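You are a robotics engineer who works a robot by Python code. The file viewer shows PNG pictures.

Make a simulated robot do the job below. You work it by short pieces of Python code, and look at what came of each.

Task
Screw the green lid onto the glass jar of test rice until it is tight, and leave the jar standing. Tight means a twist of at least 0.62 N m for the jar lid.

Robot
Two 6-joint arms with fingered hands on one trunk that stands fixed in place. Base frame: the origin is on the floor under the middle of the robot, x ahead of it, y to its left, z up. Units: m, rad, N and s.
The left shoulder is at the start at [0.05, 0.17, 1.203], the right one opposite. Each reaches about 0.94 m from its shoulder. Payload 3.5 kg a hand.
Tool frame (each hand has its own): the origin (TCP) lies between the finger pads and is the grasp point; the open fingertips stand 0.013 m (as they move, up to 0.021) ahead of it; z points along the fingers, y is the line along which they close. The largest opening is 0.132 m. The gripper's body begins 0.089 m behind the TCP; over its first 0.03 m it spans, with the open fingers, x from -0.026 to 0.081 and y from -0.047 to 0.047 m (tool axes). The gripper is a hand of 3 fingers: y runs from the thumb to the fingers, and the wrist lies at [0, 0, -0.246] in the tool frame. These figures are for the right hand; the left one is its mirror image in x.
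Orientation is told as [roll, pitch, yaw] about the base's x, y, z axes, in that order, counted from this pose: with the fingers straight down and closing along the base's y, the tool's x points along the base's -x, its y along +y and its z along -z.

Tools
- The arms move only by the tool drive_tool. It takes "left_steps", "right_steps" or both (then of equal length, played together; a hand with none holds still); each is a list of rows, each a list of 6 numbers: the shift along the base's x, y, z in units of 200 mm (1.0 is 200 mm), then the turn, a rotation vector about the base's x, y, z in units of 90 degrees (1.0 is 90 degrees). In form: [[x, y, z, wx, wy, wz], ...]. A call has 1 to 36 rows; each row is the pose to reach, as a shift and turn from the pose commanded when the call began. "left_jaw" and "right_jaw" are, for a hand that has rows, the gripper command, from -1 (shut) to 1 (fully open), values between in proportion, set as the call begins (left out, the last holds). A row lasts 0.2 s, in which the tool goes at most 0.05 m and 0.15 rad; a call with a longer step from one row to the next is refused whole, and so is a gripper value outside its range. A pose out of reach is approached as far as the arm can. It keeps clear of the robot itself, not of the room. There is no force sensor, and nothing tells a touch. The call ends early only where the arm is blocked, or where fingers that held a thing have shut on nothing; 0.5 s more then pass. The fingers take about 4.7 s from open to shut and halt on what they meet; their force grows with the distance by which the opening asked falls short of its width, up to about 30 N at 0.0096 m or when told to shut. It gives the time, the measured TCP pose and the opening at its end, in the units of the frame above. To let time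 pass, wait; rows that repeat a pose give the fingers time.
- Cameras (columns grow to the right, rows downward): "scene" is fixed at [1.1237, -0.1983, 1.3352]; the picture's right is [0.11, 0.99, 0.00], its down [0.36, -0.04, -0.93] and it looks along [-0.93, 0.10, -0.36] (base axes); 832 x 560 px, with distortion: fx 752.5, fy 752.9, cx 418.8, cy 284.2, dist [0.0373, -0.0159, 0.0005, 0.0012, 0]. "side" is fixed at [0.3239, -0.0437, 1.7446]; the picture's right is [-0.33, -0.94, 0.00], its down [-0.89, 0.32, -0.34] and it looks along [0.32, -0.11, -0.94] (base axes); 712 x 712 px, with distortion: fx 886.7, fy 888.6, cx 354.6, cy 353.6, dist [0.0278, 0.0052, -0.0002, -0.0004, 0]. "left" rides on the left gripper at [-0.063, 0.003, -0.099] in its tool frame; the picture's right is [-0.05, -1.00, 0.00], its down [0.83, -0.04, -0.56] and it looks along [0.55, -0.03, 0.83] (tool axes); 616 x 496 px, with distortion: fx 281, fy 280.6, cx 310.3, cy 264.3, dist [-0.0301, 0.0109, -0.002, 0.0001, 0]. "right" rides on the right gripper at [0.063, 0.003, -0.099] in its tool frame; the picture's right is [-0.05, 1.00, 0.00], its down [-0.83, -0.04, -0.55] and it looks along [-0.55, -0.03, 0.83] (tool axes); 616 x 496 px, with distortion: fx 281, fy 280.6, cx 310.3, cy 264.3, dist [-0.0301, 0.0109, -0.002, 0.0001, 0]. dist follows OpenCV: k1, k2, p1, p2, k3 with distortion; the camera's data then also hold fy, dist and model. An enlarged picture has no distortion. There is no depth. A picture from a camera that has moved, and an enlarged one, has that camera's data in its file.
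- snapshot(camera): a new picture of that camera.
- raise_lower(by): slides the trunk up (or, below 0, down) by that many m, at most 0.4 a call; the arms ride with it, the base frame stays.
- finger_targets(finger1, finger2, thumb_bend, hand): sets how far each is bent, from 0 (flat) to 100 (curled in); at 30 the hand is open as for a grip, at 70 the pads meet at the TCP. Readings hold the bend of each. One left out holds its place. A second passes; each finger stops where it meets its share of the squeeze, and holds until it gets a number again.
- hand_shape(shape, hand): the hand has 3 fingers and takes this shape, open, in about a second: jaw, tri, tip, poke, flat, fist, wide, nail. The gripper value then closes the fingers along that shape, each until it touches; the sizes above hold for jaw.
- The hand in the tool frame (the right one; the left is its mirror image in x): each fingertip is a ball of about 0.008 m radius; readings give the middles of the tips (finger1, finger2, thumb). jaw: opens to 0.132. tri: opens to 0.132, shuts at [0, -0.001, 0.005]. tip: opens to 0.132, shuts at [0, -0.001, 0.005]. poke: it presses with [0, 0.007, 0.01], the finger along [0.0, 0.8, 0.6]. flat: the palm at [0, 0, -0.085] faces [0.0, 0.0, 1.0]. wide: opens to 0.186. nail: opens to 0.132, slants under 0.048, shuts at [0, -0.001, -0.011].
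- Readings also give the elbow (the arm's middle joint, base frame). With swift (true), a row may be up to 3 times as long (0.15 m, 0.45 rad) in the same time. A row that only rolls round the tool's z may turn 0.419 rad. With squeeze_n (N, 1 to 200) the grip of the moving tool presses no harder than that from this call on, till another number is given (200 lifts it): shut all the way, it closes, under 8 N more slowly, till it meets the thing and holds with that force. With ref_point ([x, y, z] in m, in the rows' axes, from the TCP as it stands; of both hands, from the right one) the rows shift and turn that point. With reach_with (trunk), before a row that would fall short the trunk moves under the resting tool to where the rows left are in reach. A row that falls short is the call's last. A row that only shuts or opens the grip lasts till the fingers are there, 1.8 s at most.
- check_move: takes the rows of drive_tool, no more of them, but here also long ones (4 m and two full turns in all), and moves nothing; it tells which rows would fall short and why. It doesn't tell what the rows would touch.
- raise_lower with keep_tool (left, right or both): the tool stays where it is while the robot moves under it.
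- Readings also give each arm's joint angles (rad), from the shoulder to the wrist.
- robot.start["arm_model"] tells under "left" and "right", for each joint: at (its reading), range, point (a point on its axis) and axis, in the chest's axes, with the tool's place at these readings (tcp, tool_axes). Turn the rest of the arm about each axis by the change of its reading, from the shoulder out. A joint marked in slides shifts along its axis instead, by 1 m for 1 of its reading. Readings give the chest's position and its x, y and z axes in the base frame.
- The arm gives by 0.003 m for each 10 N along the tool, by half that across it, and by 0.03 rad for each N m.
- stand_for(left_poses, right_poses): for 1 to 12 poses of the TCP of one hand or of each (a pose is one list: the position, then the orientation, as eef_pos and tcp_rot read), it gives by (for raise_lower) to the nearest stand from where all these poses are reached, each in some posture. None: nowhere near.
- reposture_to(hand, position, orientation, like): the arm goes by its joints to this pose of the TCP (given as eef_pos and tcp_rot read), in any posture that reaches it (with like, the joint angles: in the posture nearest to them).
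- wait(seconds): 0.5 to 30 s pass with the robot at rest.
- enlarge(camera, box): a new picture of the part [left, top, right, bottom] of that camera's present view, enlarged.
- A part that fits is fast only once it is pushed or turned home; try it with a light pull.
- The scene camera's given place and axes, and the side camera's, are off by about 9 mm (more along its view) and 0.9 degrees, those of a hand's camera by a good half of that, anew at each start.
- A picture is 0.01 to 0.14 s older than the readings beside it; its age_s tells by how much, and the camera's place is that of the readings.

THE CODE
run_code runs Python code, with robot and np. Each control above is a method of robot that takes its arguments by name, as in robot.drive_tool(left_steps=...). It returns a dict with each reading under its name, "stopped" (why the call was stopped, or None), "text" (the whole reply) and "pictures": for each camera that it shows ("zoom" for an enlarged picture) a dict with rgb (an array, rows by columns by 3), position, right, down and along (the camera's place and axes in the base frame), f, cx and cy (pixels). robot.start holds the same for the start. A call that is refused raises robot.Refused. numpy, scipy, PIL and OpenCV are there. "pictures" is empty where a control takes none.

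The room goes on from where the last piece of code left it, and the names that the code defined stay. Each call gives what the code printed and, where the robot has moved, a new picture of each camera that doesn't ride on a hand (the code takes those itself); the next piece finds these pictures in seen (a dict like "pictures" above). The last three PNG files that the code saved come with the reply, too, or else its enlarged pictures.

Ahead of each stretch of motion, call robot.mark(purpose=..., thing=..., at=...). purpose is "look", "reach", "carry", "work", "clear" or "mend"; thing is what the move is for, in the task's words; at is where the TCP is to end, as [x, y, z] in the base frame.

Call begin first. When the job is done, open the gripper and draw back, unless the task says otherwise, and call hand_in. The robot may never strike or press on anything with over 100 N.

Request:
begin()

```text
The code runs in /workdir/runs/start0.
clock: 0.0
left_eef_pos: [0.5364, 0.0692, 1.1911]
left_tcp_rot: [-0.001, -0.005, 0.0]
left_grip_width: 0.1322
left_shape: jaw
left_bend: [30.0, 30.0, 30.0]
left_fingertips: [[-0.0118, 0.074, 0.0051], [0.0115, 0.0738, 0.0042], [-0.0001, -0.075, 0.0043]]
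left_joint angles: [-0.202, 2.016, 0.0, 0.127, 0.0, -2.011, 1.773]
left_elbow: [0.4446, 0.0878, 1.3955]
right_eef_pos: [0.5425, -0.3235, 1.1991]
right_tcp_rot: [0.001, -0.004, 0.001]
right_grip_width: 0.1317
right_shape: jaw
right_bend: [30.0, 30.0, 30.0]
right_fingertips: [[0.0117, 0.0735, 0.0052], [-0.0123, 0.0736, 0.0058], [0.0002, -0.0751, 0.0041]]
right_joint angles: [0.302, 2.011, 0.0, 0.15, 0.0, -2.011, -1.873]
right_elbow: [0.4581, -0.298, 1.4034]
trunk travel left (down, up): [-0.688, 0.022]
chest position: [0.0001, 0.0005, 1.2036]
chest axes: [[1.0, 0.0, -0.0001], [0.0, 1.0, 0.0003], [0.0001, -0.0003, 1.0]]
at 0 s; pictures: scene, side
```

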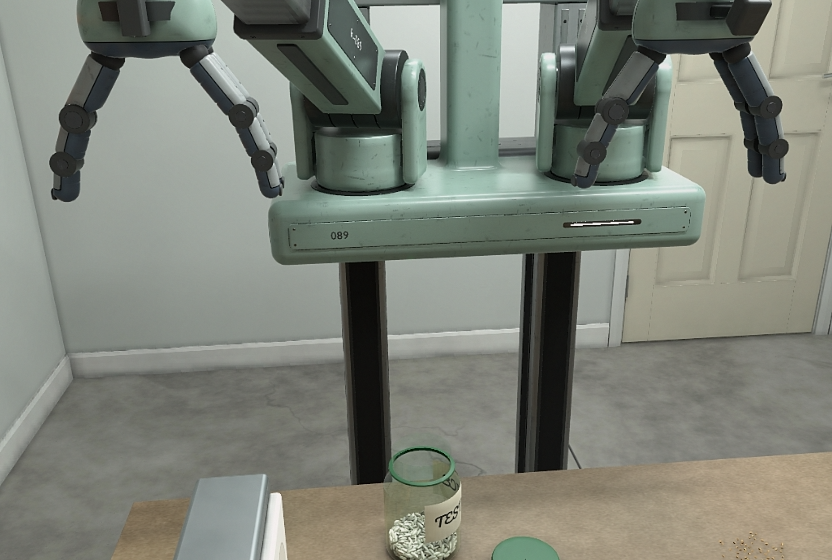

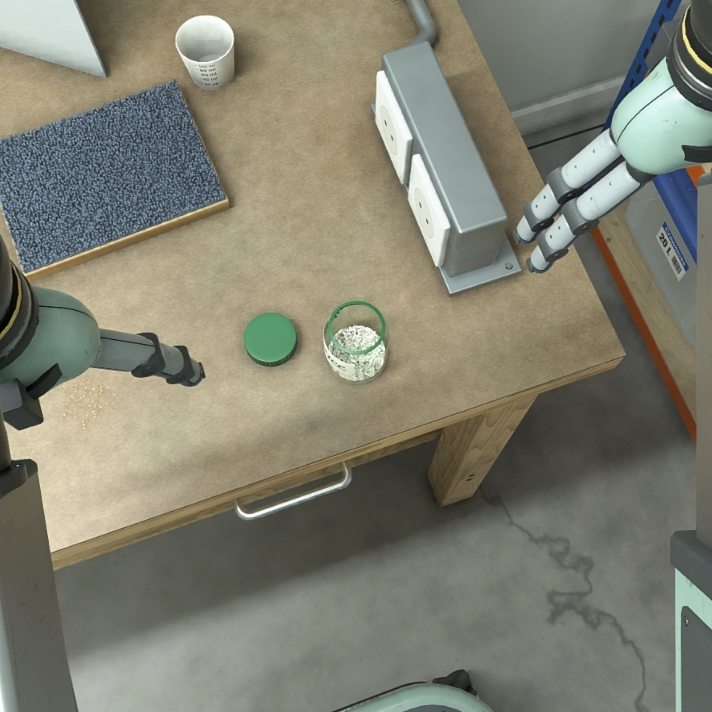

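```python
import json
print(robot.start.keys())
print(robot.start['arm_model'])
for k,v in robot.start['pictures'].items():
    print(k,{a:b for a,b in v.items() if a!='rgb'})
z1=robot.enlarge(camera='side',box=[230,270,410,410])
z2=robot.enlarge(camera='scene',box=[370,420,580,560])
for z in (z1,z2):
    print({a:(b if a!='rgb' else b.shape) for a,b in z['pictures']['zoom'].items()})
from PIL import Image
Image.fromarray(z1['pictures']['zoom']['rgb']).save('z1.png')
Image.fromarray(z2['pictures']['zoom']['rgb']).save('z2.png')
```

```text
dict_keys(['stopped', 'text', 'clock', 'left_eef_pos', 'left_tcp_rot', 'left_grip_width', 'left_shape', 'left_bend', 'left_fingertips', 'left_joint angles', 'left_elbow', 'right_eef_pos', 'right_tcp_rot', 'right_grip_width', 'right_shape', 'right_bend', 'right_fingertips', 'right_joint angles', 'right_elbow', 'trunk travel left (down, up)', 'chest position', 'chest axes', 'pictures', 'arm_model'])
{'left': {'at': [-0.20316, 2.01568, 0.00017, 0.12828, 0.0, -2.0101, 1.77395], 'range': [[-1.8675, 1.8675], [0.66323, 2.40855], [0.0, 0.0], [0.0, 0.27925], [-2.86234, 2.86234], [-2.00713, 2.00713], [-3.00197, 3.00197]], 'point': [[0.0499, 0.1703, -0.1293], [0.0499, 0.1703, 0.0007], [0.3151, 0.1157, 0.1298], [0.4461, 0.0887, 0.1936], [0.4461, 0.0887, 0.1936], [0.5345, 0.0705, 0.2367], [0.5349, 0.0704, 0.1717]], 'axis': [[-0.0001, 0.0003, 1.0], [-0.2018, -0.9794, 0.0003], [0.0, 0.0, 0.0], [0.8841, -0.1821, 0.4305], [-0.8841, 0.1821, -0.4305], [-0.2018, -0.9794, 0.0002], [-0.0056, 0.0014, 1.0]], 'slides': [False, False, False, True, False, False, False], 'tcp': [0.5359, 0.0702, -0.0097], 'tool_axes': [[-1.0, 0.0, -0.0056], [0.0, 1.0, -0.0014], [0.0056, -0.0014, -1.0]]}, 'right': {'at': [0.30142, 2.01149, 0.0, 0.1508, 0.0, -2.0101, -1.87221], 'range':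 [[-1.8675, 1.8675], [0.66323, 2.40855], [0.0, 0.0], [0.0, 0.27925], [-2.86234, 2.86234], [-2.00713, 2.00713], [-3.00197, 3.00197]], 'point': [[0.0499, -0.1697, -0.1292], [0.0499, -0.1697, 0.0008], [0.309, -0.2502, 0.1288], [0.4564, -0.296, 0.2016], [0.4564, -0.296, 0.2016], [0.5428, -0.3229, 0.2443], [0.5429, -0.3229, 0.1793]], 'axis': [[0.0001, -0.0003, -1.0], [-0.2969, -0.9549, 0.0002], [0.0, 0.0, 0.0], [0.8636, -0.2684, 0.4267], [0.8636, -0.2684, 0.4267], [-0.2969, -0.9549, 0.0003], [0.0014, -0.0008, -1.0]], 'slides': [False, False, False, True, False, False, False], 'tcp': [0.5431, -0.3231, -0.0021], 'tool_axes': [[-1.0, 0.0, -0.0014], [0.0, 1.0, -0.0008], [0.0014, -0.0008, -1.0]]}}
scene {'position': array([ 1.1237, -0.1983,  1.3352]), 'right': array([0.1077, 0.9942, 0.    ]), 'down': array([ 0.3568, -0.0386, -0.9334]), 'along': array([-0.928 ,  0.1005, -0.3589]), 'f': 752.5, 'cx': 418.8, 'cy': 284.2, 'fy': 752.9, 'dist': array([ 0.0373, -0.0159,  0.0005,  0.0012,  0.    ]), 'model': 'radial', 'age_s': 0.055}
right {'position': array([ 0.4804, -0.3201,  1.299 ]), 'right': array([ 0.0521,  0.9987, -0.001 ]), 'down': array([ 0.83  , -0.0428,  0.5562]), 'along': array([ 0.5554, -0.0299, -0.8311]), 'f': 281.0, 'cx': 310.3, 'cy': 264.3, 'fy': 280.6, 'dist': array([-0.0301,  0.0109, -0.002 ,  0.0001,  0.    ]), 'model': 'radial', 'age_s': 0.033}
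left {'position': array([0.5974, 0.0738, 1.2912]), 'right': array([ 4.980e-02, -9.987e-01, -5.000e-04]), 'down': array([-0.8337, -0.0418,  0.5507]), 'along': array([-0.5501, -0.0269, -0.8347]), 'f': 281.0, 'cx': 310.3, 'cy': 264.3, 'fy': 280.6, 'dist': array([-0.0301,  0.0109, -0.002 ,  0.0001,  0.    ]), 'model': 'radial', 'age_s': 0.024}
side {'position': array([ 0.3239, -0.0437,  1.7446]), 'right': array([-0.3348, -0.9423,  0.    ]), 'down': array([-0.8877,  0.3154, -0.3354]), 'along': array([ 0.316 , -0.1123, -0.9421]), 'f': 886.7, 'cx': 354.6, 'cy': 353.6, 'fy': 888.6, 'dist': array([ 0.0278,  0.0052, -0.0002, -0.0004,  0.    ]), 'model': 'radial', 'age_s': 0.086}
{'position': array([ 0.3239, -0.0437,  1.7446]), 'right': array([-0.3348, -0.9423,  0.    ]), 'down': array([-0.8877,  0.3154, -0.3354]), 'along': array([ 0.316 , -0.1123, -0.9421]), 'f': 3509.9, 'cx': 492.6, 'cy': 409.5, 'age_s': 0.086, 'rgb': (712, 712, 3)}
{'position': array([ 1.1237, -0.1983,  1.3352]), 'right': array([0.1077, 0.9942, 0.    ]), 'down': array([ 0.3568, -0.0386, -0.9334]), 'along': array([-0.928 ,  0.1005, -0.3589]), 'f': 2990.7, 'cx': 193.8, 'cy': -532.2, 'age_s': 0.055, 'rgb': (563, 832, 3)}
at 0 s; pictures: z1.png, z2.png
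```

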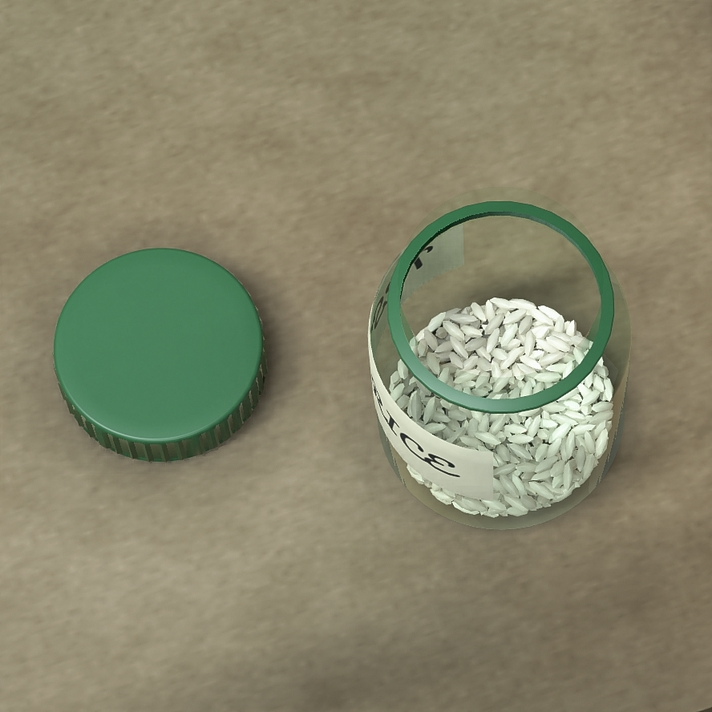

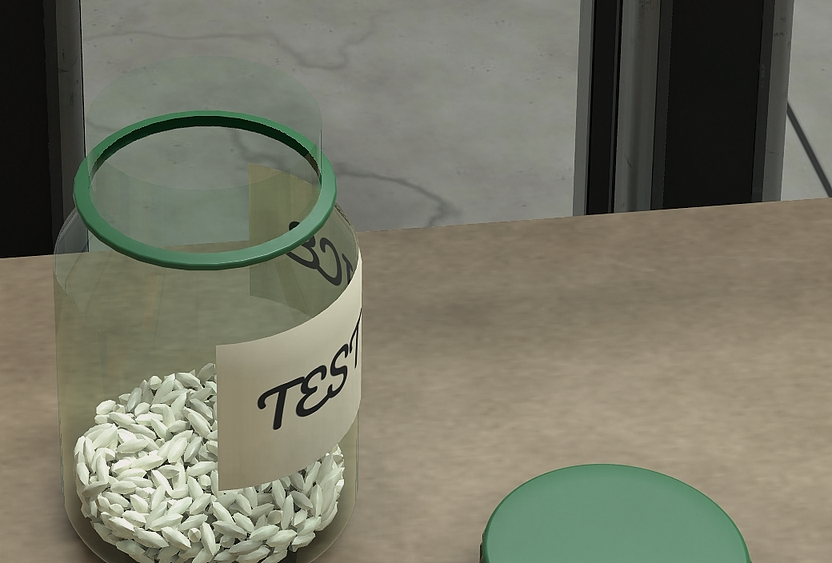

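```python
l0=robot.snapshot(camera='left'); r0=robot.snapshot(camera='right')
for z in (l0,r0):
  for k,v in z['pictures'].items():
    print(k,{a:(b if a!='rgb' else b.shape) for a,b in v.items()})
    Image.fromarray(v['rgb']).save(k+'0.png')
print(l0['text'])
```

```text
left {'position': array([0.5974, 0.0738, 1.2912]), 'right': array([ 4.980e-02, -9.987e-01, -5.000e-04]), 'down': array([-0.8337, -0.0418,  0.5507]), 'along': array([-0.5501, -0.0269, -0.8347]), 'f': 281.0, 'cx': 310.3, 'cy': 264.3, 'fy': 280.6, 'dist': array([-0.0301,  0.0109, -0.002 ,  0.0001,  0.    ]), 'model': 'radial', 'age_s': 0.024, 'rgb': (496, 616, 3)}
right {'position': array([ 0.4804, -0.3201,  1.299 ]), 'right': array([ 0.0521,  0.9987, -0.001 ]), 'down': array([ 0.83  , -0.0428,  0.5562]), 'along': array([ 0.5554, -0.0299, -0.8311]), 'f': 281.0, 'cx': 310.3, 'cy': 264.3, 'fy': 280.6, 'dist': array([-0.0301,  0.0109, -0.002 ,  0.0001,  0.    ]), 'model': 'radial', 'age_s': 0.033, 'rgb': (496, 616, 3)}
taken
at 0 s; pictures: left0.png, right0.png
```

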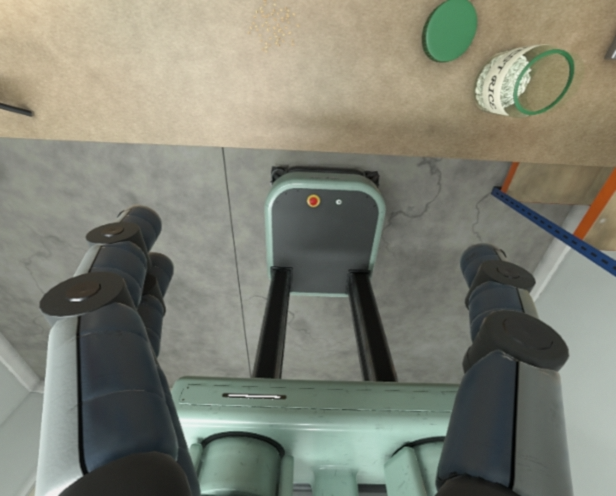

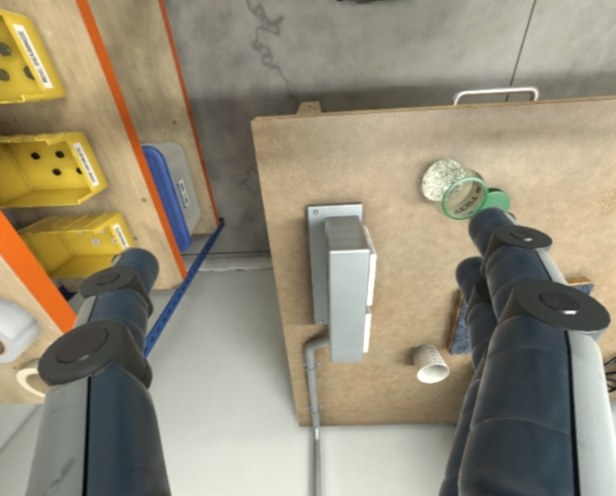

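```python
z3=robot.enlarge(camera='left',box=[410,0,590,130])
z4=robot.enlarge(camera='right',box=[405,140,525,236])
z5=robot.enlarge(camera='scene',box=[360,425,500,560])
Z={'side':z1['pictures']['zoom'],'scene':z2['pictures']['zoom'],'left':z3['pictures']['zoom'],'right':z4['pictures']['zoom'],'scene2':z5['pictures']['zoom']}
for k in ('left','right','scene2'):
    print({a:(b if a!='rgb' else b.shape) for a,b in Z[k].items()})
    Image.fromarray(Z[k]['rgb']).save('z'+k+'.png')
```

```text
{'position': array([0.5974, 0.0738, 1.2912]), 'right': array([ 4.980e-02, -9.987e-01, -5.000e-04]), 'down': array([-0.8337, -0.0418,  0.5507]), 'along': array([-0.5501, -0.0269, -0.8347]), 'f': 938.0, 'cx': -335.3, 'cy': 896.7, 'age_s': 0.024, 'rgb': (500, 616, 3)}
{'position': array([ 0.4804, -0.3201,  1.299 ]), 'right': array([ 0.0521,  0.9987, -0.001 ]), 'down': array([ 0.83  , -0.0428,  0.5562]), 'along': array([ 0.5554, -0.0299, -0.8311]), 'f': 1407.7, 'cx': -475.9, 'cy': 636.4, 'age_s': 0.033, 'rgb': (500, 616, 3)}
{'position': array([ 1.1237, -0.1983,  1.3352]), 'right': array([0.1077, 0.9942, 0.    ]), 'down': array([ 0.3568, -0.0386, -0.9334]), 'along': array([-0.928 ,  0.1005, -0.3589]), 'f': 3166.4, 'cx': 369.1, 'cy': -590.9, 'age_s': 0.055, 'rgb': (563, 832, 3)}
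at 0 s; pictures: zleft.png, zright.png, zscene2.png
```

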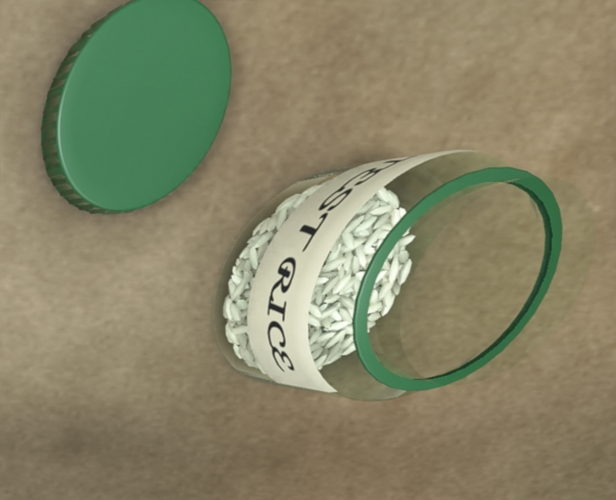

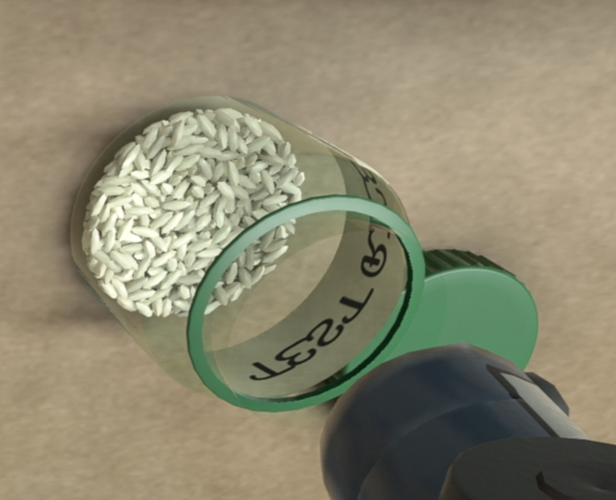

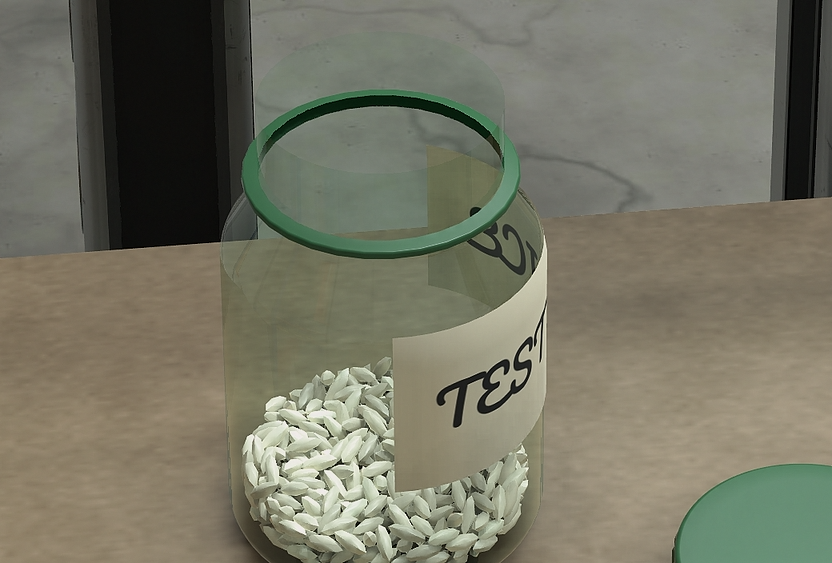

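```python
import cv2
from scipy.optimize import least_squares
from scipy.spatial.transform import Rotation as Rot
def ray(c,u,v):
    if 'dist' in c:
        K=np.array([[c['f'],0,c['cx']],[0,c.get('fy',c['f']),c['cy']],[0,0,1]])
        p=cv2.undistortPoints(np.array([[[u,v]]],float),K,np.array(c['dist']))[0,0]
    else:
        p=[(u-c['cx'])/c['f'],(v-c['cy'])/c['f']]
    d=c['right']*p[0]+c['down']*p[1]+c['along']
    return d/np.linalg.norm(d)
def proj(c,P):
    P=np.atleast_2d(P)-c['position']
    X=np.stack([P@c['right'],P@c['down'],P@c['along']],1)
    if 'dist' in c:
        K=np.array([[c['f'],0,c['cx']],[0,c.get('fy',c['f']),c['cy']],[0,0,1]])
        return cv2.projectPoints(X,np.zeros(3),np.zeros(3),K,np.array(c['dist']))[0][:,0]
    return np.stack([X[:,0]/X[:,2]*c['f']+c['cx'],X[:,1]/X[:,2]*c['f']+c['cy']],1)
def tri(obs):
    A=np.zeros((3,3));b=np.zeros(3)
    for c,u,v in obs:
        d=ray(c,u,v);M=np.eye(3)-np.outer(d,d);A+=M;b+=M@c['position']
    P=np.linalg.solve(A,b)
    return P,[np.round(np.linalg.norm(np.cross(P-c['position'],ray(c,u,v))),4) for c,u,v in obs]
def onz(c,u,v,z):
    d=ray(c,u,v);return c['position']+d*(z-c['position'][2])/d[2]
def green(rgb):
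    r,g,b=[rgb[...,i].astype(float) for i in range(3)]
    return ((g>1.25*r+3)&(g>b*1.05)).astype(np.uint8)
for k in Z:
    m=green(Z[k]['rgb'])
    cs,_=cv2.findContours(m,cv2.RETR_EXTERNAL,cv2.CHAIN_APPROX_NONE)
    for c in cs:
        if len(c)>150: print(k,len(c),cv2.fitEllipse(c))
obs=[(Z['side'],500.5,306),(Z['scene2'],381,173),(Z['left'],458,279),(Z['right'],306,304)]
print(tri(obs))
import itertools
for a,b in itertools.combinations(range(4),2): print(a,b,tri([obs[a],obs[b]]))
obs=[(Z['side'],159,345),(Z['left'],145,98),(Z['scene'],616,555)]
print(tri(obs))
```

```text
side 693 ((157.95846557617188, 348.21978759765625), (200.62527465820312, 208.84446716308594), 75.01844787597656)
side 624 ((500.0233459472656, 306.85009765625), (211.44485473632812, 226.4405517578125), 89.82415771484375)
scene 600 ((609.4041748046875, 519.7824096679688), (102.94190216064453, 290.5920104980469), 91.50614929199219)
scene 622 ((204.75389099121094, 189.69190979003906), (159.25450134277344, 263.0129089355469), 89.11506652832031)
left 597 ((456.99591064453125, 278.533447265625), (162.9212188720703, 257.32635498046875), 40.41460037231445)
left 738 ((139.61093139648438, 103.8673324584961), (163.47296142578125, 231.04737854003906), 28.72991943359375)
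right 856 ((342.2236022949219, 306.4918518066406), (204.54762268066406, 348.0347900390625), 87.92033386230469)
scene2 446 ((764.6106567382812, 518.6019897460938), (102.76901245117188, 177.85546875), 78.60214233398438)
scene2 658 ((380.69000244140625, 173.4810028076172), (168.7921905517578, 278.3739013671875), 89.11157989501953)
(array([ 0.60763382, -0.14343481,  0.97913485]), [np.float64(0.0037), np.float64(0.0037), np.float64(0.0022), np.float64(0.0017)])
0 1 (array([ 0.60571593, -0.1427878 ,  0.97620828]), [np.float64(0.0029), np.float64(0.0029)])
0 2 (array([ 0.60674619, -0.14650114,  0.97678137]), [np.float64(0.0017), np.float64(0.0017)])
0 3 (array([ 0.60526354, -0.14498416,  0.98314922]), [np.float64(0.0023), np.float64(0.0023)])
1 2 (array([ 0.60917249, -0.14237596,  0.98024122]), [np.float64(0.0027), np.float64(0.0027)])
1 3 (array([ 0.60979843, -0.1409894 ,  0.97809196]), [np.float64(0.0008), np.float64(0.0008)])
2 3 (array([ 0.60808881, -0.14405125,  0.98210176]), [np.float64(0.0001), np.float64(0.0001)])
(array([ 0.64986468, -0.06711261,  0.91496275]), [np.float64(0.0035), np.float64(0.0039), np.float64(0.0059)])
at 0 s; pictures: none, as the robot has not moved
```

```python
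def zoom(cam,box,name=None):
    z=robot.enlarge(camera=cam,box=[int(round(b)) for b in box])['pictures']['zoom']
    z['cam']=cam
    if name: Image.fromarray(z['rgb']).save(name+'.png')
    return z
R0=np.diag([-1.,1,-1])
def Rtool(rpy): return Rot.from_euler('xyz',rpy).as_matrix()@R0
def tips(rd,h):
    return np.array(rd[h+'_eef_pos'])+np.array(rd[h+'_fingertips'])@Rtool(rd[h+'_tcp_rot']).T
def overlay(c,balls=[],curves=[],name='o',gain=1.0):
    im=np.clip(c['rgb'].astype(float)*gain,0,255).astype(np.uint8).copy()
    for P,r in balls:
        u=proj(c,P)[0]; d=(P-c['position'])@c['along']
        if d>0 and np.abs(u).max()<5000: cv2.circle(im,(int(u[0]*16),int(u[1]*16)),int(16*r*c['f']/d),(255,0,0),1,cv2.LINE_AA,4)
    for C in curves:
        u=proj(c,C)
        for p in u:
            if np.abs(p).max()<5000: cv2.circle(im,(int(p[0]*16),int(p[1]*16)),16,(255,0,255),-1,cv2.LINE_AA,4)
    Image.fromarray(im).save(name+'.png')
S=robot.start
balls=[(p,0.008) for h in ('left','right') for p in tips(S,h)]
za=zoom('scene',[20,0,330,215]); overlay(za,balls,name='a',gain=1.3)
zb=zoom('scene',[520,0,830,215]); overlay(zb,balls,name='b',gain=1.3)
zc=zoom('side',[470,40,712,290]); overlay(zc,balls,name='c')
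print(S['left_eef_pos'],S['left_tcp_rot'])
```

```text
[0.5364, 0.0692, 1.1911] [-0.001, -0.005, 0.0]
at 0 s; pictures: a.png, b.png, c.png
```

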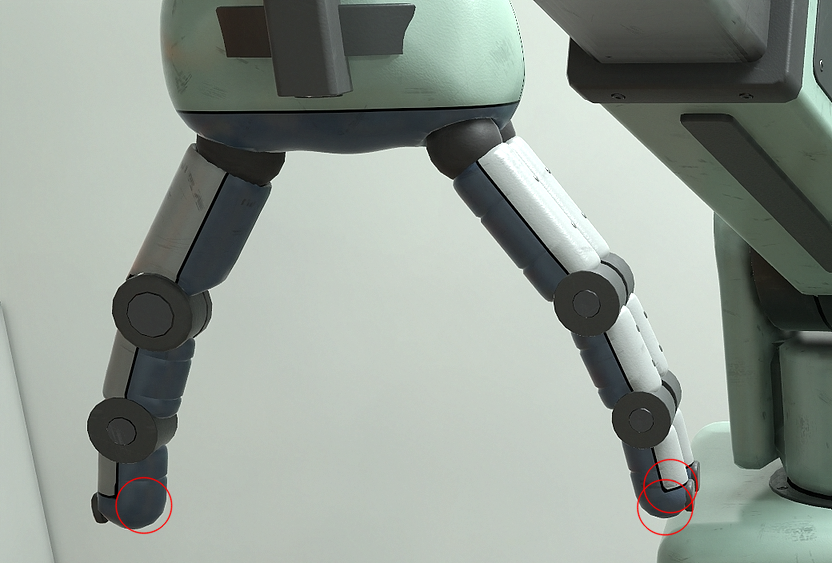

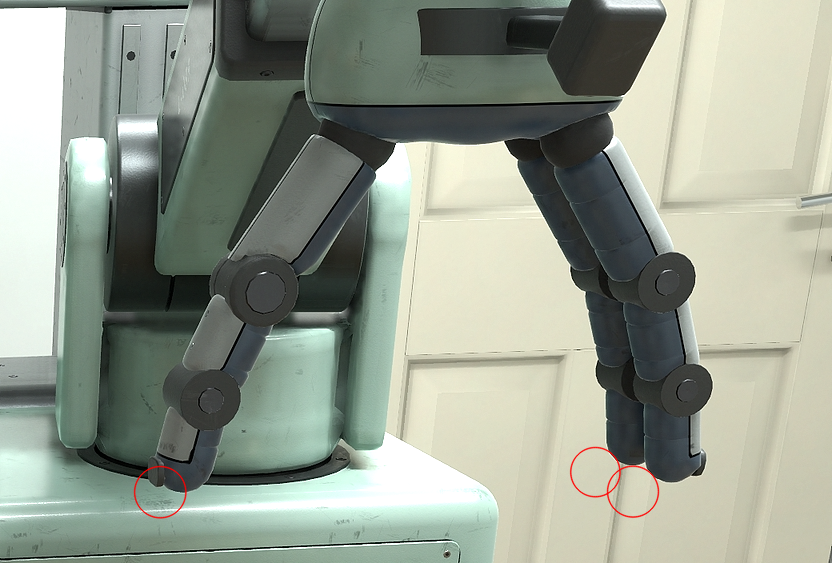

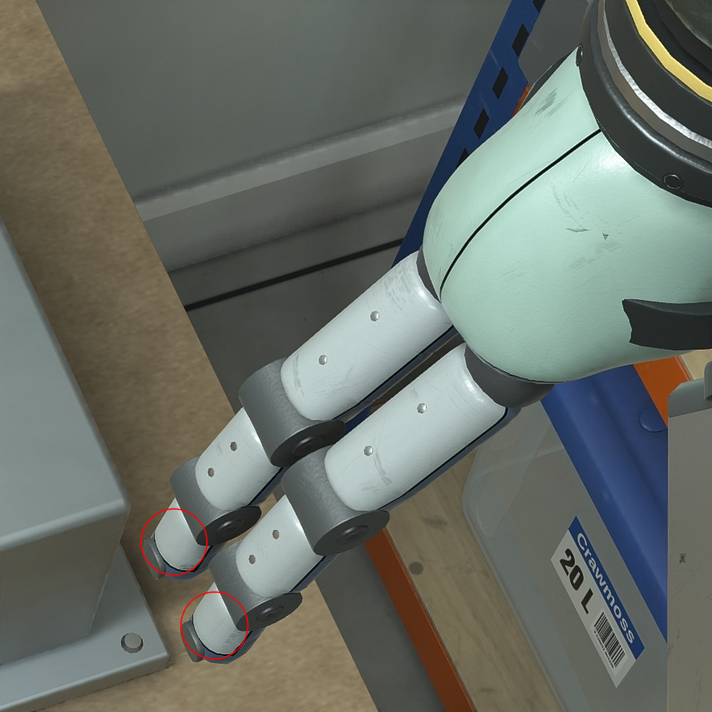

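```python
def montage(items,name,half=20,size=300,gain=1.3,cols=4):
    # items: (cam, base picture, u, v, ball)
    tiles=[];zs=[]
    for cam,u,v,ball,hf in items:
        z=zoom(cam,[u-hf,v-hf,u+hf,v+hf])
        H,W=z['rgb'].shape[:2]; s=min(H,W); x0=(W-s)//2; y0=(H-s)//2
        k=size/s
        im=cv2.resize(z['rgb'][y0:y0+s,x0:x0+s],(size,size),interpolation=cv2.INTER_AREA)
        c=dict(z); c['rgb']=im; c['f']=z['f']*k; c['cx']=(z['cx']-x0+.5)*k-.5; c['cy']=(z['cy']-y0+.5)*k-.5
        im=np.clip(im.astype(float)*gain,0,255).astype(np.uint8)
        if ball is not None:
            P,r=ball; uu=proj(c,P)[0]; d=(P-c['position'])@c['along']
            # sphere outline
            a=(P-c['position']);D=np.linalg.norm(a);a/=D;e1=np.cross(a,[.3,.2,1]);e1/=np.linalg.norm(e1);e2=np.cross(a,e1)
            t=np.linspace(0,2*np.pi,40);C=P+r*(np.outer(np.cos(t),e1)+np.outer(np.sin(t),e2))
            for p in proj(c,C): cv2.circle(im,(int(p[0]*16),int(p[1]*16)),16,(255,0,0),-1,cv2.LINE_AA,4)
            print(len(zs),cam,np.round(uu,1),round(r*c['f']/d,1))
        for g in range(0,size,50):
            cv2.line(im,(g,0),(g,6),(255,255,0),1);cv2.line(im,(0,g),(6,g),(255,255,0),1)
        tiles.append(im);zs.append(c)
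    while len(tiles)%cols: tiles.append(np.zeros_like(tiles[0]))
    Image.fromarray(np.vstack([np.hstack(tiles[i:i+cols]) for i in range(0,len(tiles),cols)])).save(name+'.png')
    return zs
items=[]
for h in ('left','right'):
    for p in tips(S,h):
        u=proj(S['pictures'][h],p)[0]; items.append((h,u[0],u[1],(p,0.008),45))
M1=montage(items,'m1',cols=3,gain=1.5)
items=[]
for cam,h,i in [('scene','left',0),('scene','left',1),('scene','left',2),('scene','right',1),('scene','right',2),('side','right',0),('side','right',1),('side','left',2)]:
    p=tips(S,h)[i];u=proj(S['pictures'][cam],p)[0]; items.append((cam,u[0],u[1],(p,0.008),35))
M2=montage(items,'m2',cols=4)
```

```text
0 left [150.1 151.2] 65.3
1 left [149.6 149.9] 59.0
2 left [148.1 150.8] 60.2
3 right [149.  149.7] 65.2
4 right [148.4 149.6] 58.2
5 right [150.3 150.1] 59.9
0 scene [148.5 148.1] 41.7
1 scene [150.4 150.5] 40.4
2 scene [151.8 151. ] 41.9
3 scene [150.  149.7] 45.0
4 scene [149.9 149.2] 45.5
5 side [147.7 149. ] 50.2
6 side [151.5 147.7] 49.5
7 side [150.8 150.1] 51.8
at 0 s; pictures: m1.png, m2.png
```

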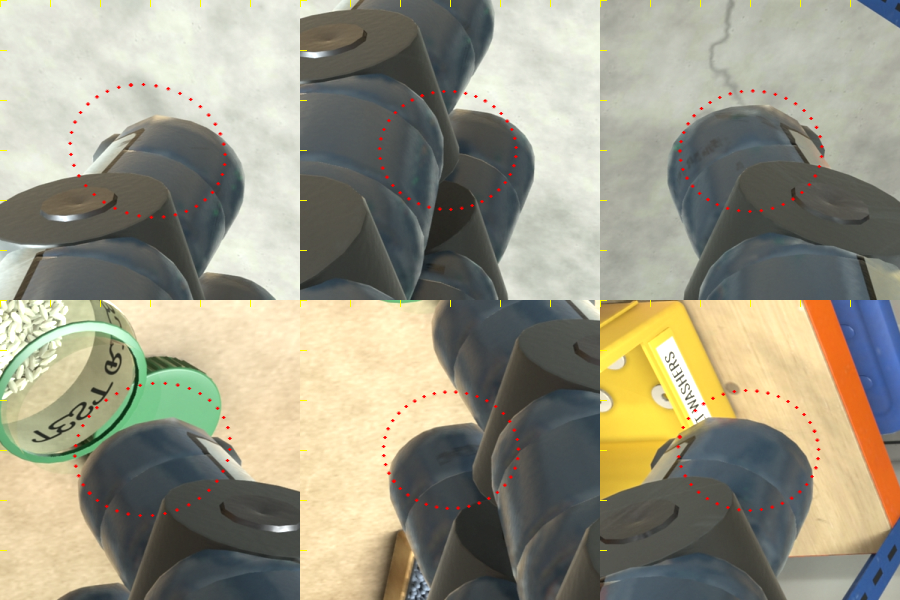

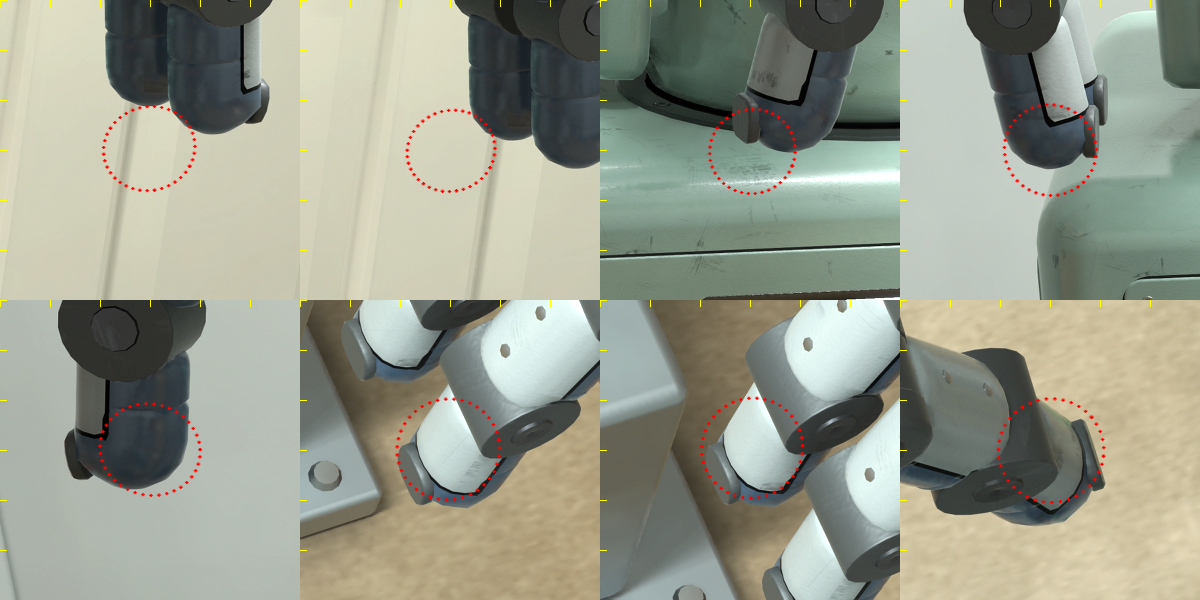

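```python
CAMS=['scene','side','left','right']
def corr(c,p):
    Rc=np.stack([c['right'],c['down'],c['along']],1)
    U,_,Vt=np.linalg.svd(Rc);Rc=U@Vt
    R2=Rc@Rot.from_rotvec(p[3:6]).as_matrix()
    d=dict(c);d['position']=c['position']+Rc@p[:3];d['right'],d['down'],d['along']=R2.T
    return d
def circ(x,y,z,r,n=90):
    t=np.linspace(0,2*np.pi,n,endpoint=False);return np.stack([x+r*np.cos(t),y+r*np.sin(t),np.full(n,z)],1)
def green2(rgb):
    f=cv2.GaussianBlur(rgb.astype(np.float32),(0,0),1.0)
    r,g,b=f[...,0],f[...,1],f[...,2]
    return ((g>1.17*r+1)&(g>b*1.05)).astype(np.uint8)
def support(c,seed,keep=None,mask=None):
    m=green2(c['rgb']) if mask is None else mask
    m=cv2.morphologyEx(m,cv2.MORPH_OPEN,np.ones((3,3),np.uint8))
    cs,_=cv2.findContours(m,cv2.RETR_EXTERNAL,cv2.CHAIN_APPROX_NONE)
    cs=[k for k in cs if len(k)>60]
    k=max(cs,key=lambda k:cv2.pointPolygonTest(cv2.convexHull(k),(float(seed[0]),float(seed[1])),True))[:,0].astype(float)
    H,W=m.shape;out=[]
    for a in np.arange(0,360,10):
        d=np.array([np.cos(np.radians(a)),np.sin(np.radians(a))]);s=k@d;p=k[s.argmax()]
        if p[0]<3 or p[1]<3 or p[0]>W-4 or p[1]>H-4: continue
        if keep is not None and not keep(a,p): continue
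        out.append([d[0],d[1],s.max()+0.3])
    return np.array(out)
for k,cam in [('side','side'),('scene','scene'),('scene2','scene'),('left','left'),('right','right')]: Z[k]['cam']=cam
SUP=[('ring',Z['side'],support(Z['side'],(500,306))),('ring',Z['scene2'],support(Z['scene2'],(381,173),mask=green(Z['scene2']['rgb']))),
     ('ring',Z['left'],support(Z['left'],(458,279))),('ring',Z['right'],support(Z['right'],(306,304),lambda a,p:75<a<285)),
     ('lid',Z['side'],support(Z['side'],(159,345))),('lid',Z['left'],support(Z['left'],(145,98))),('lid',Z['scene'],support(Z['scene'],(616,530))),
     ('lid',Z['right'],support(Z['right'],(306,304),lambda a,p:a>295 or a<15))]
TL,TR=tips(S,'left'),tips(S,'right')
PTS=[(M1[0],TL[0],(167,182),5),(M1[1],TL[1],(165,169),5),(M1[2],TL[2],(146,172),6),(M1[3],TR[0],(152,187),5),(M1[4],TR[1],(154,183),5),(M1[5],TR[2],(135,186),6),
 (M2[0],TL[0],(213,91),5),(M2[1],TL[1],(215,99),5),(M2[2],TL[2],(188,104),5),(M2[3],TR[1],(153,123),5),(M2[4],TR[2],(132,138),5),(M2[5],TR[0],(161,157),7),(M2[6],TR[1],(166,155),7),(M2[7],TL[2],(133,168),7)]
def models(g):
    x,y,z,r,th, lx,ly,lz,lr,lh=g[:10]
    return {'ring':np.vstack([circ(x,y,z-th/2,r),circ(x,y,z+th/2,r)]),
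            'lid':np.vstack([circ(lx,ly,lz,lr-0.0015),circ(lx,ly,lz-0.0015,lr),circ(lx,ly,lz-lh,lr)])}
def res(v):
    cp={k:v[6*i:6*i+6] for i,k in enumerate(CAMS)};M=models(v[24:]);r=[]
    for k in CAMS:
        s=1 if k in('scene','side') else .55
        r+=list(cp[k]/(s*np.array([.005,.005,.009,.009,.009,.009])))
    for c,P,uv,s in PTS: r+=list((proj(corr(c,cp[c['cam']]),P)[0]-uv)/s)
    for n,c,sp in SUP:
        u=proj(corr(c,cp[c['cam']]),M[n]);r+=list(((u@sp[:,:2].T).max(0)-sp[:,2])/3)
    return np.array(r)
v0=np.r_[np.zeros(24),.608,-.1435,.98,.0267,.002,.65,-.067,.915,.0267,.016]
sol=least_squares(res,v0,x_scale=.01);v=sol.x;sd=np.sqrt(np.diag(np.linalg.inv(sol.jac.T@sol.jac)))
np.set_printoptions(precision=4,suppress=True,linewidth=150)
print(sol.cost);print(v[:24].reshape(4,6));print(v[24:]);print(sd[24:]);print(sol.fun[24:52].round(1))
CP={k:v[6*i:6*i+6] for i,k in enumerate(CAMS)};G=v[24:]
def cc(c,cam=None): return corr(c,CP[cam or c['cam']])
zt=G[7]-G[9];print('table',zt)
sd_=cc(S['pictures']['side'],'side')
for n,u in [('corner',(625,355)),('edge',(52,553)),('sock base',(450,295)),('sock base2',(522,271)),('mat',(229,205))]: print(n,onz(sd_,*u,zt))
print('sock top',tri([(sd_,459,232),(cc(S['pictures']['right'],'right'),360,217),(cc(S['pictures']['scene'],'scene'),267,474)]))
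print('sock top',tri([(sd_,459,232),(cc(S['pictures']['scene'],'scene'),267,474)]),tri([(sd_,506,217),(cc(S['pictures']['scene'],'scene'),199,478)]))
x,y=G[:2]
cur=[circ(x,y,zt,.0325),circ(x,y,G[2]-.012,.0325),circ(x,y,G[2]+.015,.0235)]+list(models(G).values())
overlay(cc(Z['scene2']),curves=cur,name='a',gain=1.3);overlay(cc(Z['side']),curves=cur,name='b');overlay(cc(Z['left']),curves=cur,name='c')
```

```text
17.827965896432293
[[ 0.0018  0.0017  0.0161 -0.0043 -0.0103  0.0119]
 [ 0.0013 -0.0009  0.0132  0.0031 -0.0017 -0.0005]
 [-0.0006 -0.0031 -0.002  -0.0043 -0.0023  0.0043]
 [ 0.0022 -0.0051  0.0022 -0.0044 -0.0104  0.0003]]
[ 0.608  -0.1463  0.9778  0.0262  0.0012  0.6501 -0.0706  0.9166  0.026   0.0148]
[0.0007 0.0005 0.0007 0.0001 0.0005 0.0009 0.0006 0.001  0.0002 0.0014]
[ 0.  -0.9  0.1  0.3  0.  -0.7  0.9 -0.6  0.1  0.1  0.4 -0.3  0.   0.6 -0.7 -0.4  0.4  0.7 -0.6  0.1 -0.3 -0.8  0.4  0.1  0.  -0.2  0.   0.1]
table 0.9018223974169142
corner [ 0.5192 -0.3976  0.9018]
edge [0.5202 0.1811 0.9018]
sock base [ 0.6375 -0.258   0.9018]
sock base2 [ 0.6376 -0.3375  0.9018]
mat [ 0.8118 -0.0757  0.9018]
sock top (array([ 0.6362, -0.2652,  0.9979]), [np.float64(0.0199), np.float64(0.0198), np.float64(0.003)])
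sock top (array([ 0.6519, -0.2606,  1.0111]), [np.float64(0.0002), np.float64(0.0002)]) (array([ 0.6515, -0.3069,  1.0116]), [np.float64(0.0003), np.float64(0.0003)])
at 0 s; pictures: a.png, b.png, c.png
```

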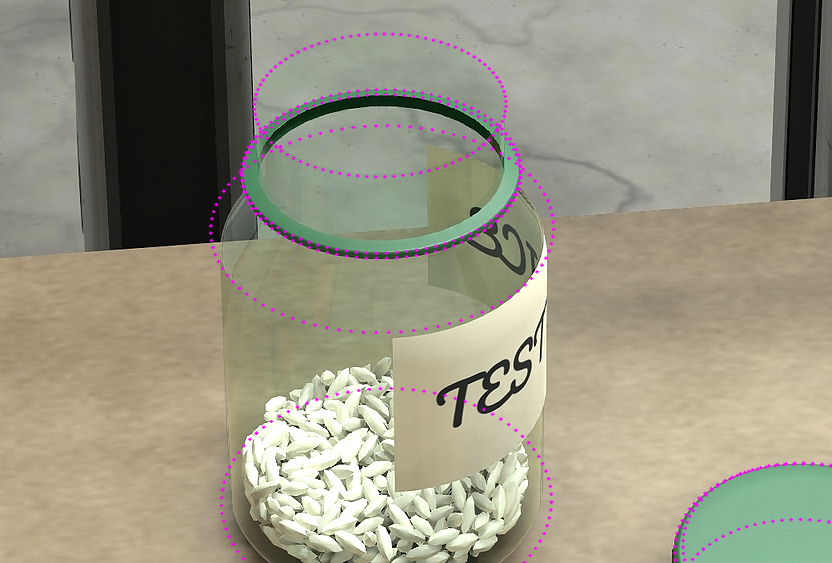

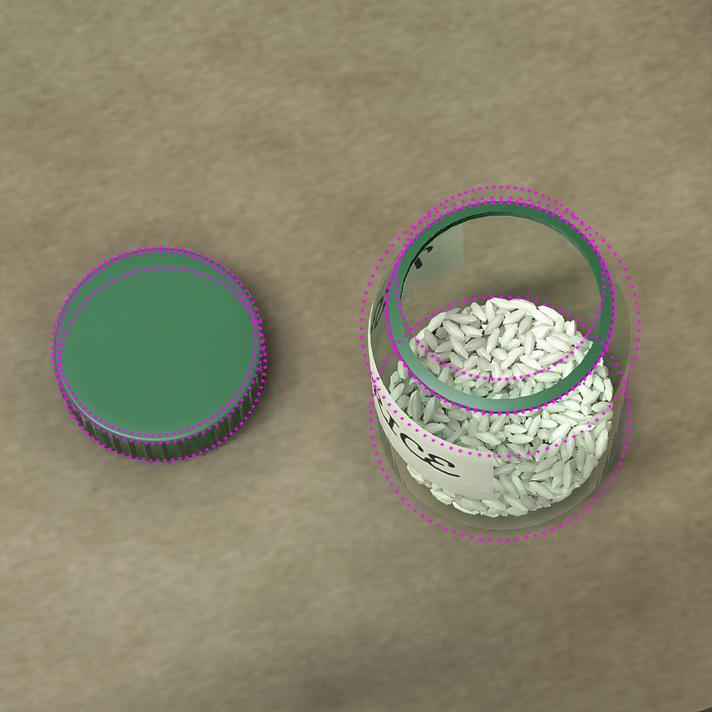

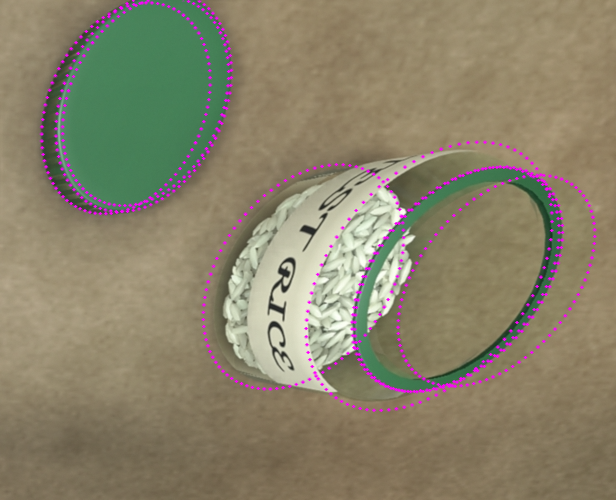

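```python
CMD={h:[np.array(S[h+'_eef_pos']),R0.copy()] for h in ('left','right')}
def Rz(a): return Rot.from_rotvec([0,0,a]).as_matrix()
def rows(h,poses):
    p0,Q0=CMD[h]
    return [list(map(float,np.r_[(p-p0)/.2,Rot.from_matrix(Q@Q0.T).as_rotvec()/(np.pi/2)])) for p,Q in poses]
def prof(n,ramp=3):
    w=np.array([min(1,(i+1)/(ramp+1),(n-i)/(ramp+1)) for i in range(n)]);return np.cumsum(w)/w.sum()
def path(h,p1,Q1,n,ctrl=[],ramp=3):
    p0,Q0=CMD[h];w=Rot.from_matrix(Q1@Q0.T).as_rotvec();out=[]
    for s in prof(n,ramp):
        P=[p0]+[np.array(c) for c in ctrl]+[np.array(p1)]
        while len(P)>1: P=[a*(1-s)+b*s for a,b in zip(P[:-1],P[1:])]
        out.append((P[0],Rot.from_rotvec(w*s).as_matrix()@Q0))
    return out
def jaw(w): return float(w/.132*2-1)
LOG=[]
def show(rd):
    print('t',rd['clock'],'stopped',rd['stopped'],'chest',rd.get('chest position'))
    for h in ('left','right'):
        e=Rot.from_matrix(Rtool(rd[h+'_tcp_rot'])@CMD[h][1].T).as_rotvec()
        print(h,rd[h+'_eef_pos'],rd[h+'_tcp_rot'],'w',rd[h+'_grip_width'],'dpos',np.array(rd[h+'_eef_pos'])-CMD[h][0],'drot',e)
        print('   j',rd[h+'_joint angles'],'bend',rd[h+'_bend'],'tips',rd[h+'_fingertips'])
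def drive(left=None,right=None,**kw):
    a={}
    if left is not None: a['left_steps']=rows('left',left)
    if right is not None: a['right_steps']=rows('right',right)
    rd=robot.drive_tool(**a,**kw)
    if left is not None: CMD['left']=list(left[-1])
    if right is not None: CMD['right']=list(right[-1])
    LOG.append(rd);show(rd)
    if rd['stopped']: print(rd['text'])
    return rd
JAR=G[:2].copy();LID=G[5:7].copy()
a=np.radians(45);t=np.radians(5)
zd=np.array([np.cos(a)*np.cos(t),np.sin(a)*np.cos(t),-np.sin(t)]);yd=np.array([np.sin(a),-np.cos(a),0]);QR=np.stack([np.cross(yd,zd),yd,zd],1)
QL=Rz(.85)@R0
preR=np.r_[JAR,.936]-.055*zd; preL=np.r_[LID,.965]
n=22
PR=path('right',preR,QR,n,ctrl=[[.55,-.28,1.10],preR-.045*zd+[0,0,.015]])
PL=path('left',preL,QL,n,ctrl=[preL+[0,0,.11]])
hp=np.array([[x,y,z] for x in(-.026,.026) for y in(-.075,.075) for z in (.02,-.04)]+[[x,y,z] for x in(-.03,.085) for y in(-.047,.047) for z in (-.089,-.13)]+[[x,y,z] for x in(-.045,.045) for y in(-.045,.045) for z in (-.15,-.25)])
for p,Q in PR:
    w=p-.246*Q[:,2];H=p+hp@Q.T
    ds=np.linalg.norm(np.maximum(0,np.maximum([.645,-.315,0]-H,H-[.87,-.25,1.012])),axis=1).min()
    dt=np.linalg.norm(np.maximum(0,np.maximum([.519,-.4,0]-H,H-[1.2,1,.902])),axis=1).min()
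    print(p,round(np.linalg.norm(w-[.05,-.17,1.204]),3),round(ds,3),round(dt,3))
print(robot.check_move(left_steps=rows('left',PL),right_steps=rows('right',PR))['text'])
```

```text
[ 0.5428 -0.3218  1.1952] 0.571 0.181 0.271
[ 0.5433 -0.3183  1.1872] 0.573 0.174 0.26
[ 0.5439 -0.3129  1.1749] 0.576 0.165 0.242
[ 0.5446 -0.3054  1.1582] 0.578 0.151 0.218
[ 0.545  -0.2978  1.1412] 0.578 0.138 0.195
[ 0.5453 -0.2899  1.1239] 0.576 0.123 0.172
[ 0.5455 -0.282   1.1066] 0.573 0.109 0.15
[ 0.5457 -0.274   1.0894] 0.568 0.094 0.129
[ 0.546  -0.2659  1.0725] 0.563 0.078 0.109
[ 0.5463 -0.2578  1.0559] 0.556 0.063 0.091
[ 0.5468 -0.2498  1.0399] 0.548 0.049 0.075
[ 0.5475 -0.2419  1.0245] 0.54 0.037 0.061
[ 0.5484 -0.2342  1.0099] 0.532 0.03 0.049
[ 0.5496 -0.2266  0.9963] 0.523 0.028 0.04
[ 0.5512 -0.2192  0.9838] 0.514 0.027 0.032
[ 0.5533 -0.2122  0.9725] 0.505 0.026 0.026
[ 0.5558 -0.2054  0.9626] 0.496 0.025 0.02
[ 0.5588 -0.1991  0.9542] 0.486 0.025 0.014
[ 0.5625 -0.1931  0.9475] 0.477 0.025 0.008
[ 0.5657 -0.1889  0.9436] 0.47 0.026 0.009
[ 0.568  -0.1863  0.9416] 0.465 0.026 0.01
[ 0.5692 -0.185   0.9408] 0.462 0.027 0.011
right hand would fall short: row 2, 3, 4, 5, 6, 7 (row 2: joint 5 at its end (1 is at the shoulder); short by 0.007 m and 0.07 rad; another posture of the arm reaches the last pose; with reach_with the robot looks for a place from which the rows are in reach)
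left fingertips at the last pose, as now bent (base frame): [[0.602, -0.012, 0.961], [0.586, -0.03, 0.961], [0.706, -0.119, 0.962]]
right fingertips at the last pose, as now bent (base frame): [[0.627, -0.233, 0.953], [0.625, -0.234, 0.929], [0.52, -0.129, 0.941]]
at 0 s; pictures: scene, side
```

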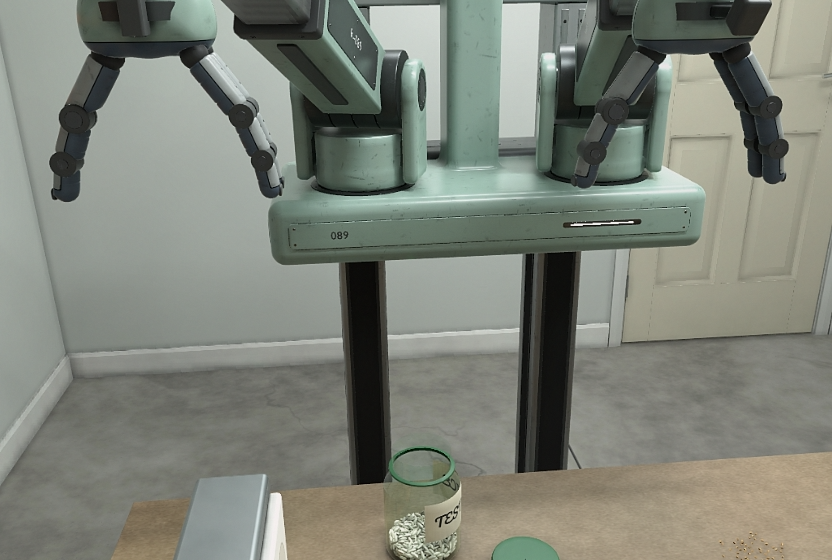

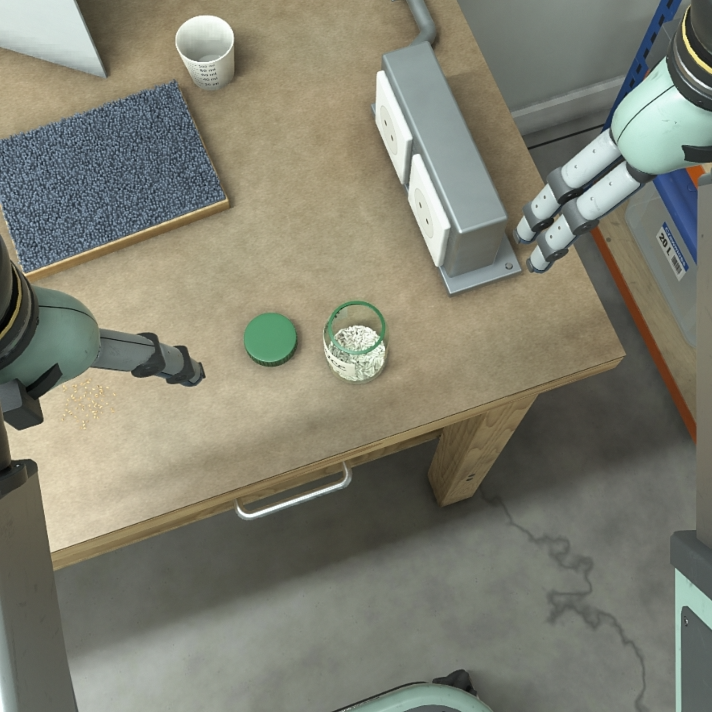

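```python
def swing_path(h,p1,Q1,n,ctrl=[],ramp=3):
    base=path(h,p1,Q1,n,ctrl,ramp);Q0=CMD[h][1]
    ax=np.cross(Q0[:,2],Q1[:,2]);an=np.arctan2(np.linalg.norm(ax),Q0[:,2]@Q1[:,2]);ax/=np.linalg.norm(ax)
    T=(Rot.from_rotvec(ax*an).as_matrix()@Q0).T@Q1;tw=np.arctan2(T[1,0],T[0,0])
    return [(p,Rot.from_rotvec(ax*an*s).as_matrix()@Q0@Rz(tw*s)) for (p,_),s in zip(base,prof(n,ramp))]
t=np.radians(6)
zd=np.array([np.cos(a)*np.cos(t),np.sin(a)*np.cos(t),-np.sin(t)]);QR=np.stack([np.cross(yd,zd),yd,zd],1)
preR=np.r_[JAR,.939]-.055*zd
n=22
PR=swing_path('right',preR,QR,n,ctrl=[[.56,-.27,1.11],preR-.04*zd+[0,0,.025]])
PL=path('left',preL,QL,n,ctrl=[preL+[0,0,.11]])
for p,Q in PR:
    w=p-.246*Q[:,2];H=p+hp@Q.T
    ds=np.linalg.norm(np.maximum(0,np.maximum([.645,-.315,0]-H,H-[.87,-.25,1.012])),axis=1).min()
    dt=np.linalg.norm(np.maximum(0,np.maximum([.519,-.4,0]-H,H-[1.2,1,.902])),axis=1).min()
    dj=np.hypot(np.maximum(0,np.linalg.norm(H[:,:2]-JAR,axis=1)-.031),np.maximum(0,H[:,2]-.994)).min()
    print(p,round(np.linalg.norm(w-[.05,-.17,1.204]),3),round(ds,3),round(dt,3),round(dj,3))
print(max(Rot.from_matrix(b[1]@a_[1].T).magnitude() for a_,b in zip(PR[:-1],PR[1:])))
print(robot.check_move(left_steps=rows('left',PL),right_steps=rows('right',PR))['text'])
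```

```text
[ 0.5432 -0.3214  1.1956] 0.566 0.181 0.272 0.198
[ 0.5444 -0.3172  1.1883] 0.559 0.174 0.262 0.192
[ 0.546  -0.3108  1.1772] 0.547 0.165 0.247 0.184
[ 0.5477 -0.3023  1.1618] 0.532 0.154 0.226 0.171
[ 0.549  -0.2938  1.146 ] 0.516 0.142 0.205 0.158
[ 0.5499 -0.2853  1.1299] 0.499 0.131 0.184 0.146
[ 0.5506 -0.277   1.1136] 0.484 0.119 0.164 0.135
[ 0.551  -0.2687  1.0973] 0.468 0.107 0.141 0.125
[ 0.5514 -0.2605  1.0811] 0.454 0.094 0.12 0.115
[ 0.5516 -0.2525  1.0651] 0.442 0.08 0.099 0.105
[ 0.5519 -0.2447  1.0495] 0.431 0.065 0.08 0.096
[ 0.5523 -0.2371  1.0343] 0.423 0.049 0.062 0.086
[ 0.5528 -0.2297  1.0198] 0.417 0.034 0.047 0.076
[ 0.5536 -0.2226  1.0061] 0.414 0.02 0.034 0.067
[ 0.5546 -0.2158  0.9932] 0.414 0.016 0.024 0.058
[ 0.5561 -0.2094  0.9814] 0.417 0.017 0.016 0.051
[ 0.558  -0.2032  0.9708] 0.422 0.017 0.01 0.046
[ 0.5604 -0.1975  0.9615] 0.43 0.018 0.008 0.045
[ 0.5635 -0.1921  0.9536] 0.44 0.02 0.009 0.047
[ 0.5662 -0.1884  0.9487] 0.449 0.023 0.011 0.049
[ 0.5682 -0.1861  0.946 ] 0.455 0.025 0.013 0.05
[ 0.5693 -0.185   0.9447] 0.458 0.026 0.015 0.051
0.14603036798127086
right hand would fall short: row 13, 14, 15, 16, 17 (row 13: joint 3 at its end (1 is at the shoulder); short by 0.011 m and 0.105 rad; another posture of the arm reaches the last pose; with reach_with the robot looks for a place from which the rows are in reach)
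left fingertips at the last pose, as now bent (base frame): [[0.602, -0.012, 0.961], [0.586, -0.03, 0.961], [0.706, -0.119, 0.962]]
right fingertips at the last pose, as now bent (base frame): [[0.627, -0.233, 0.957], [0.625, -0.235, 0.933], [0.52, -0.129, 0.945]]
at 0 s; pictures: scene, side
```

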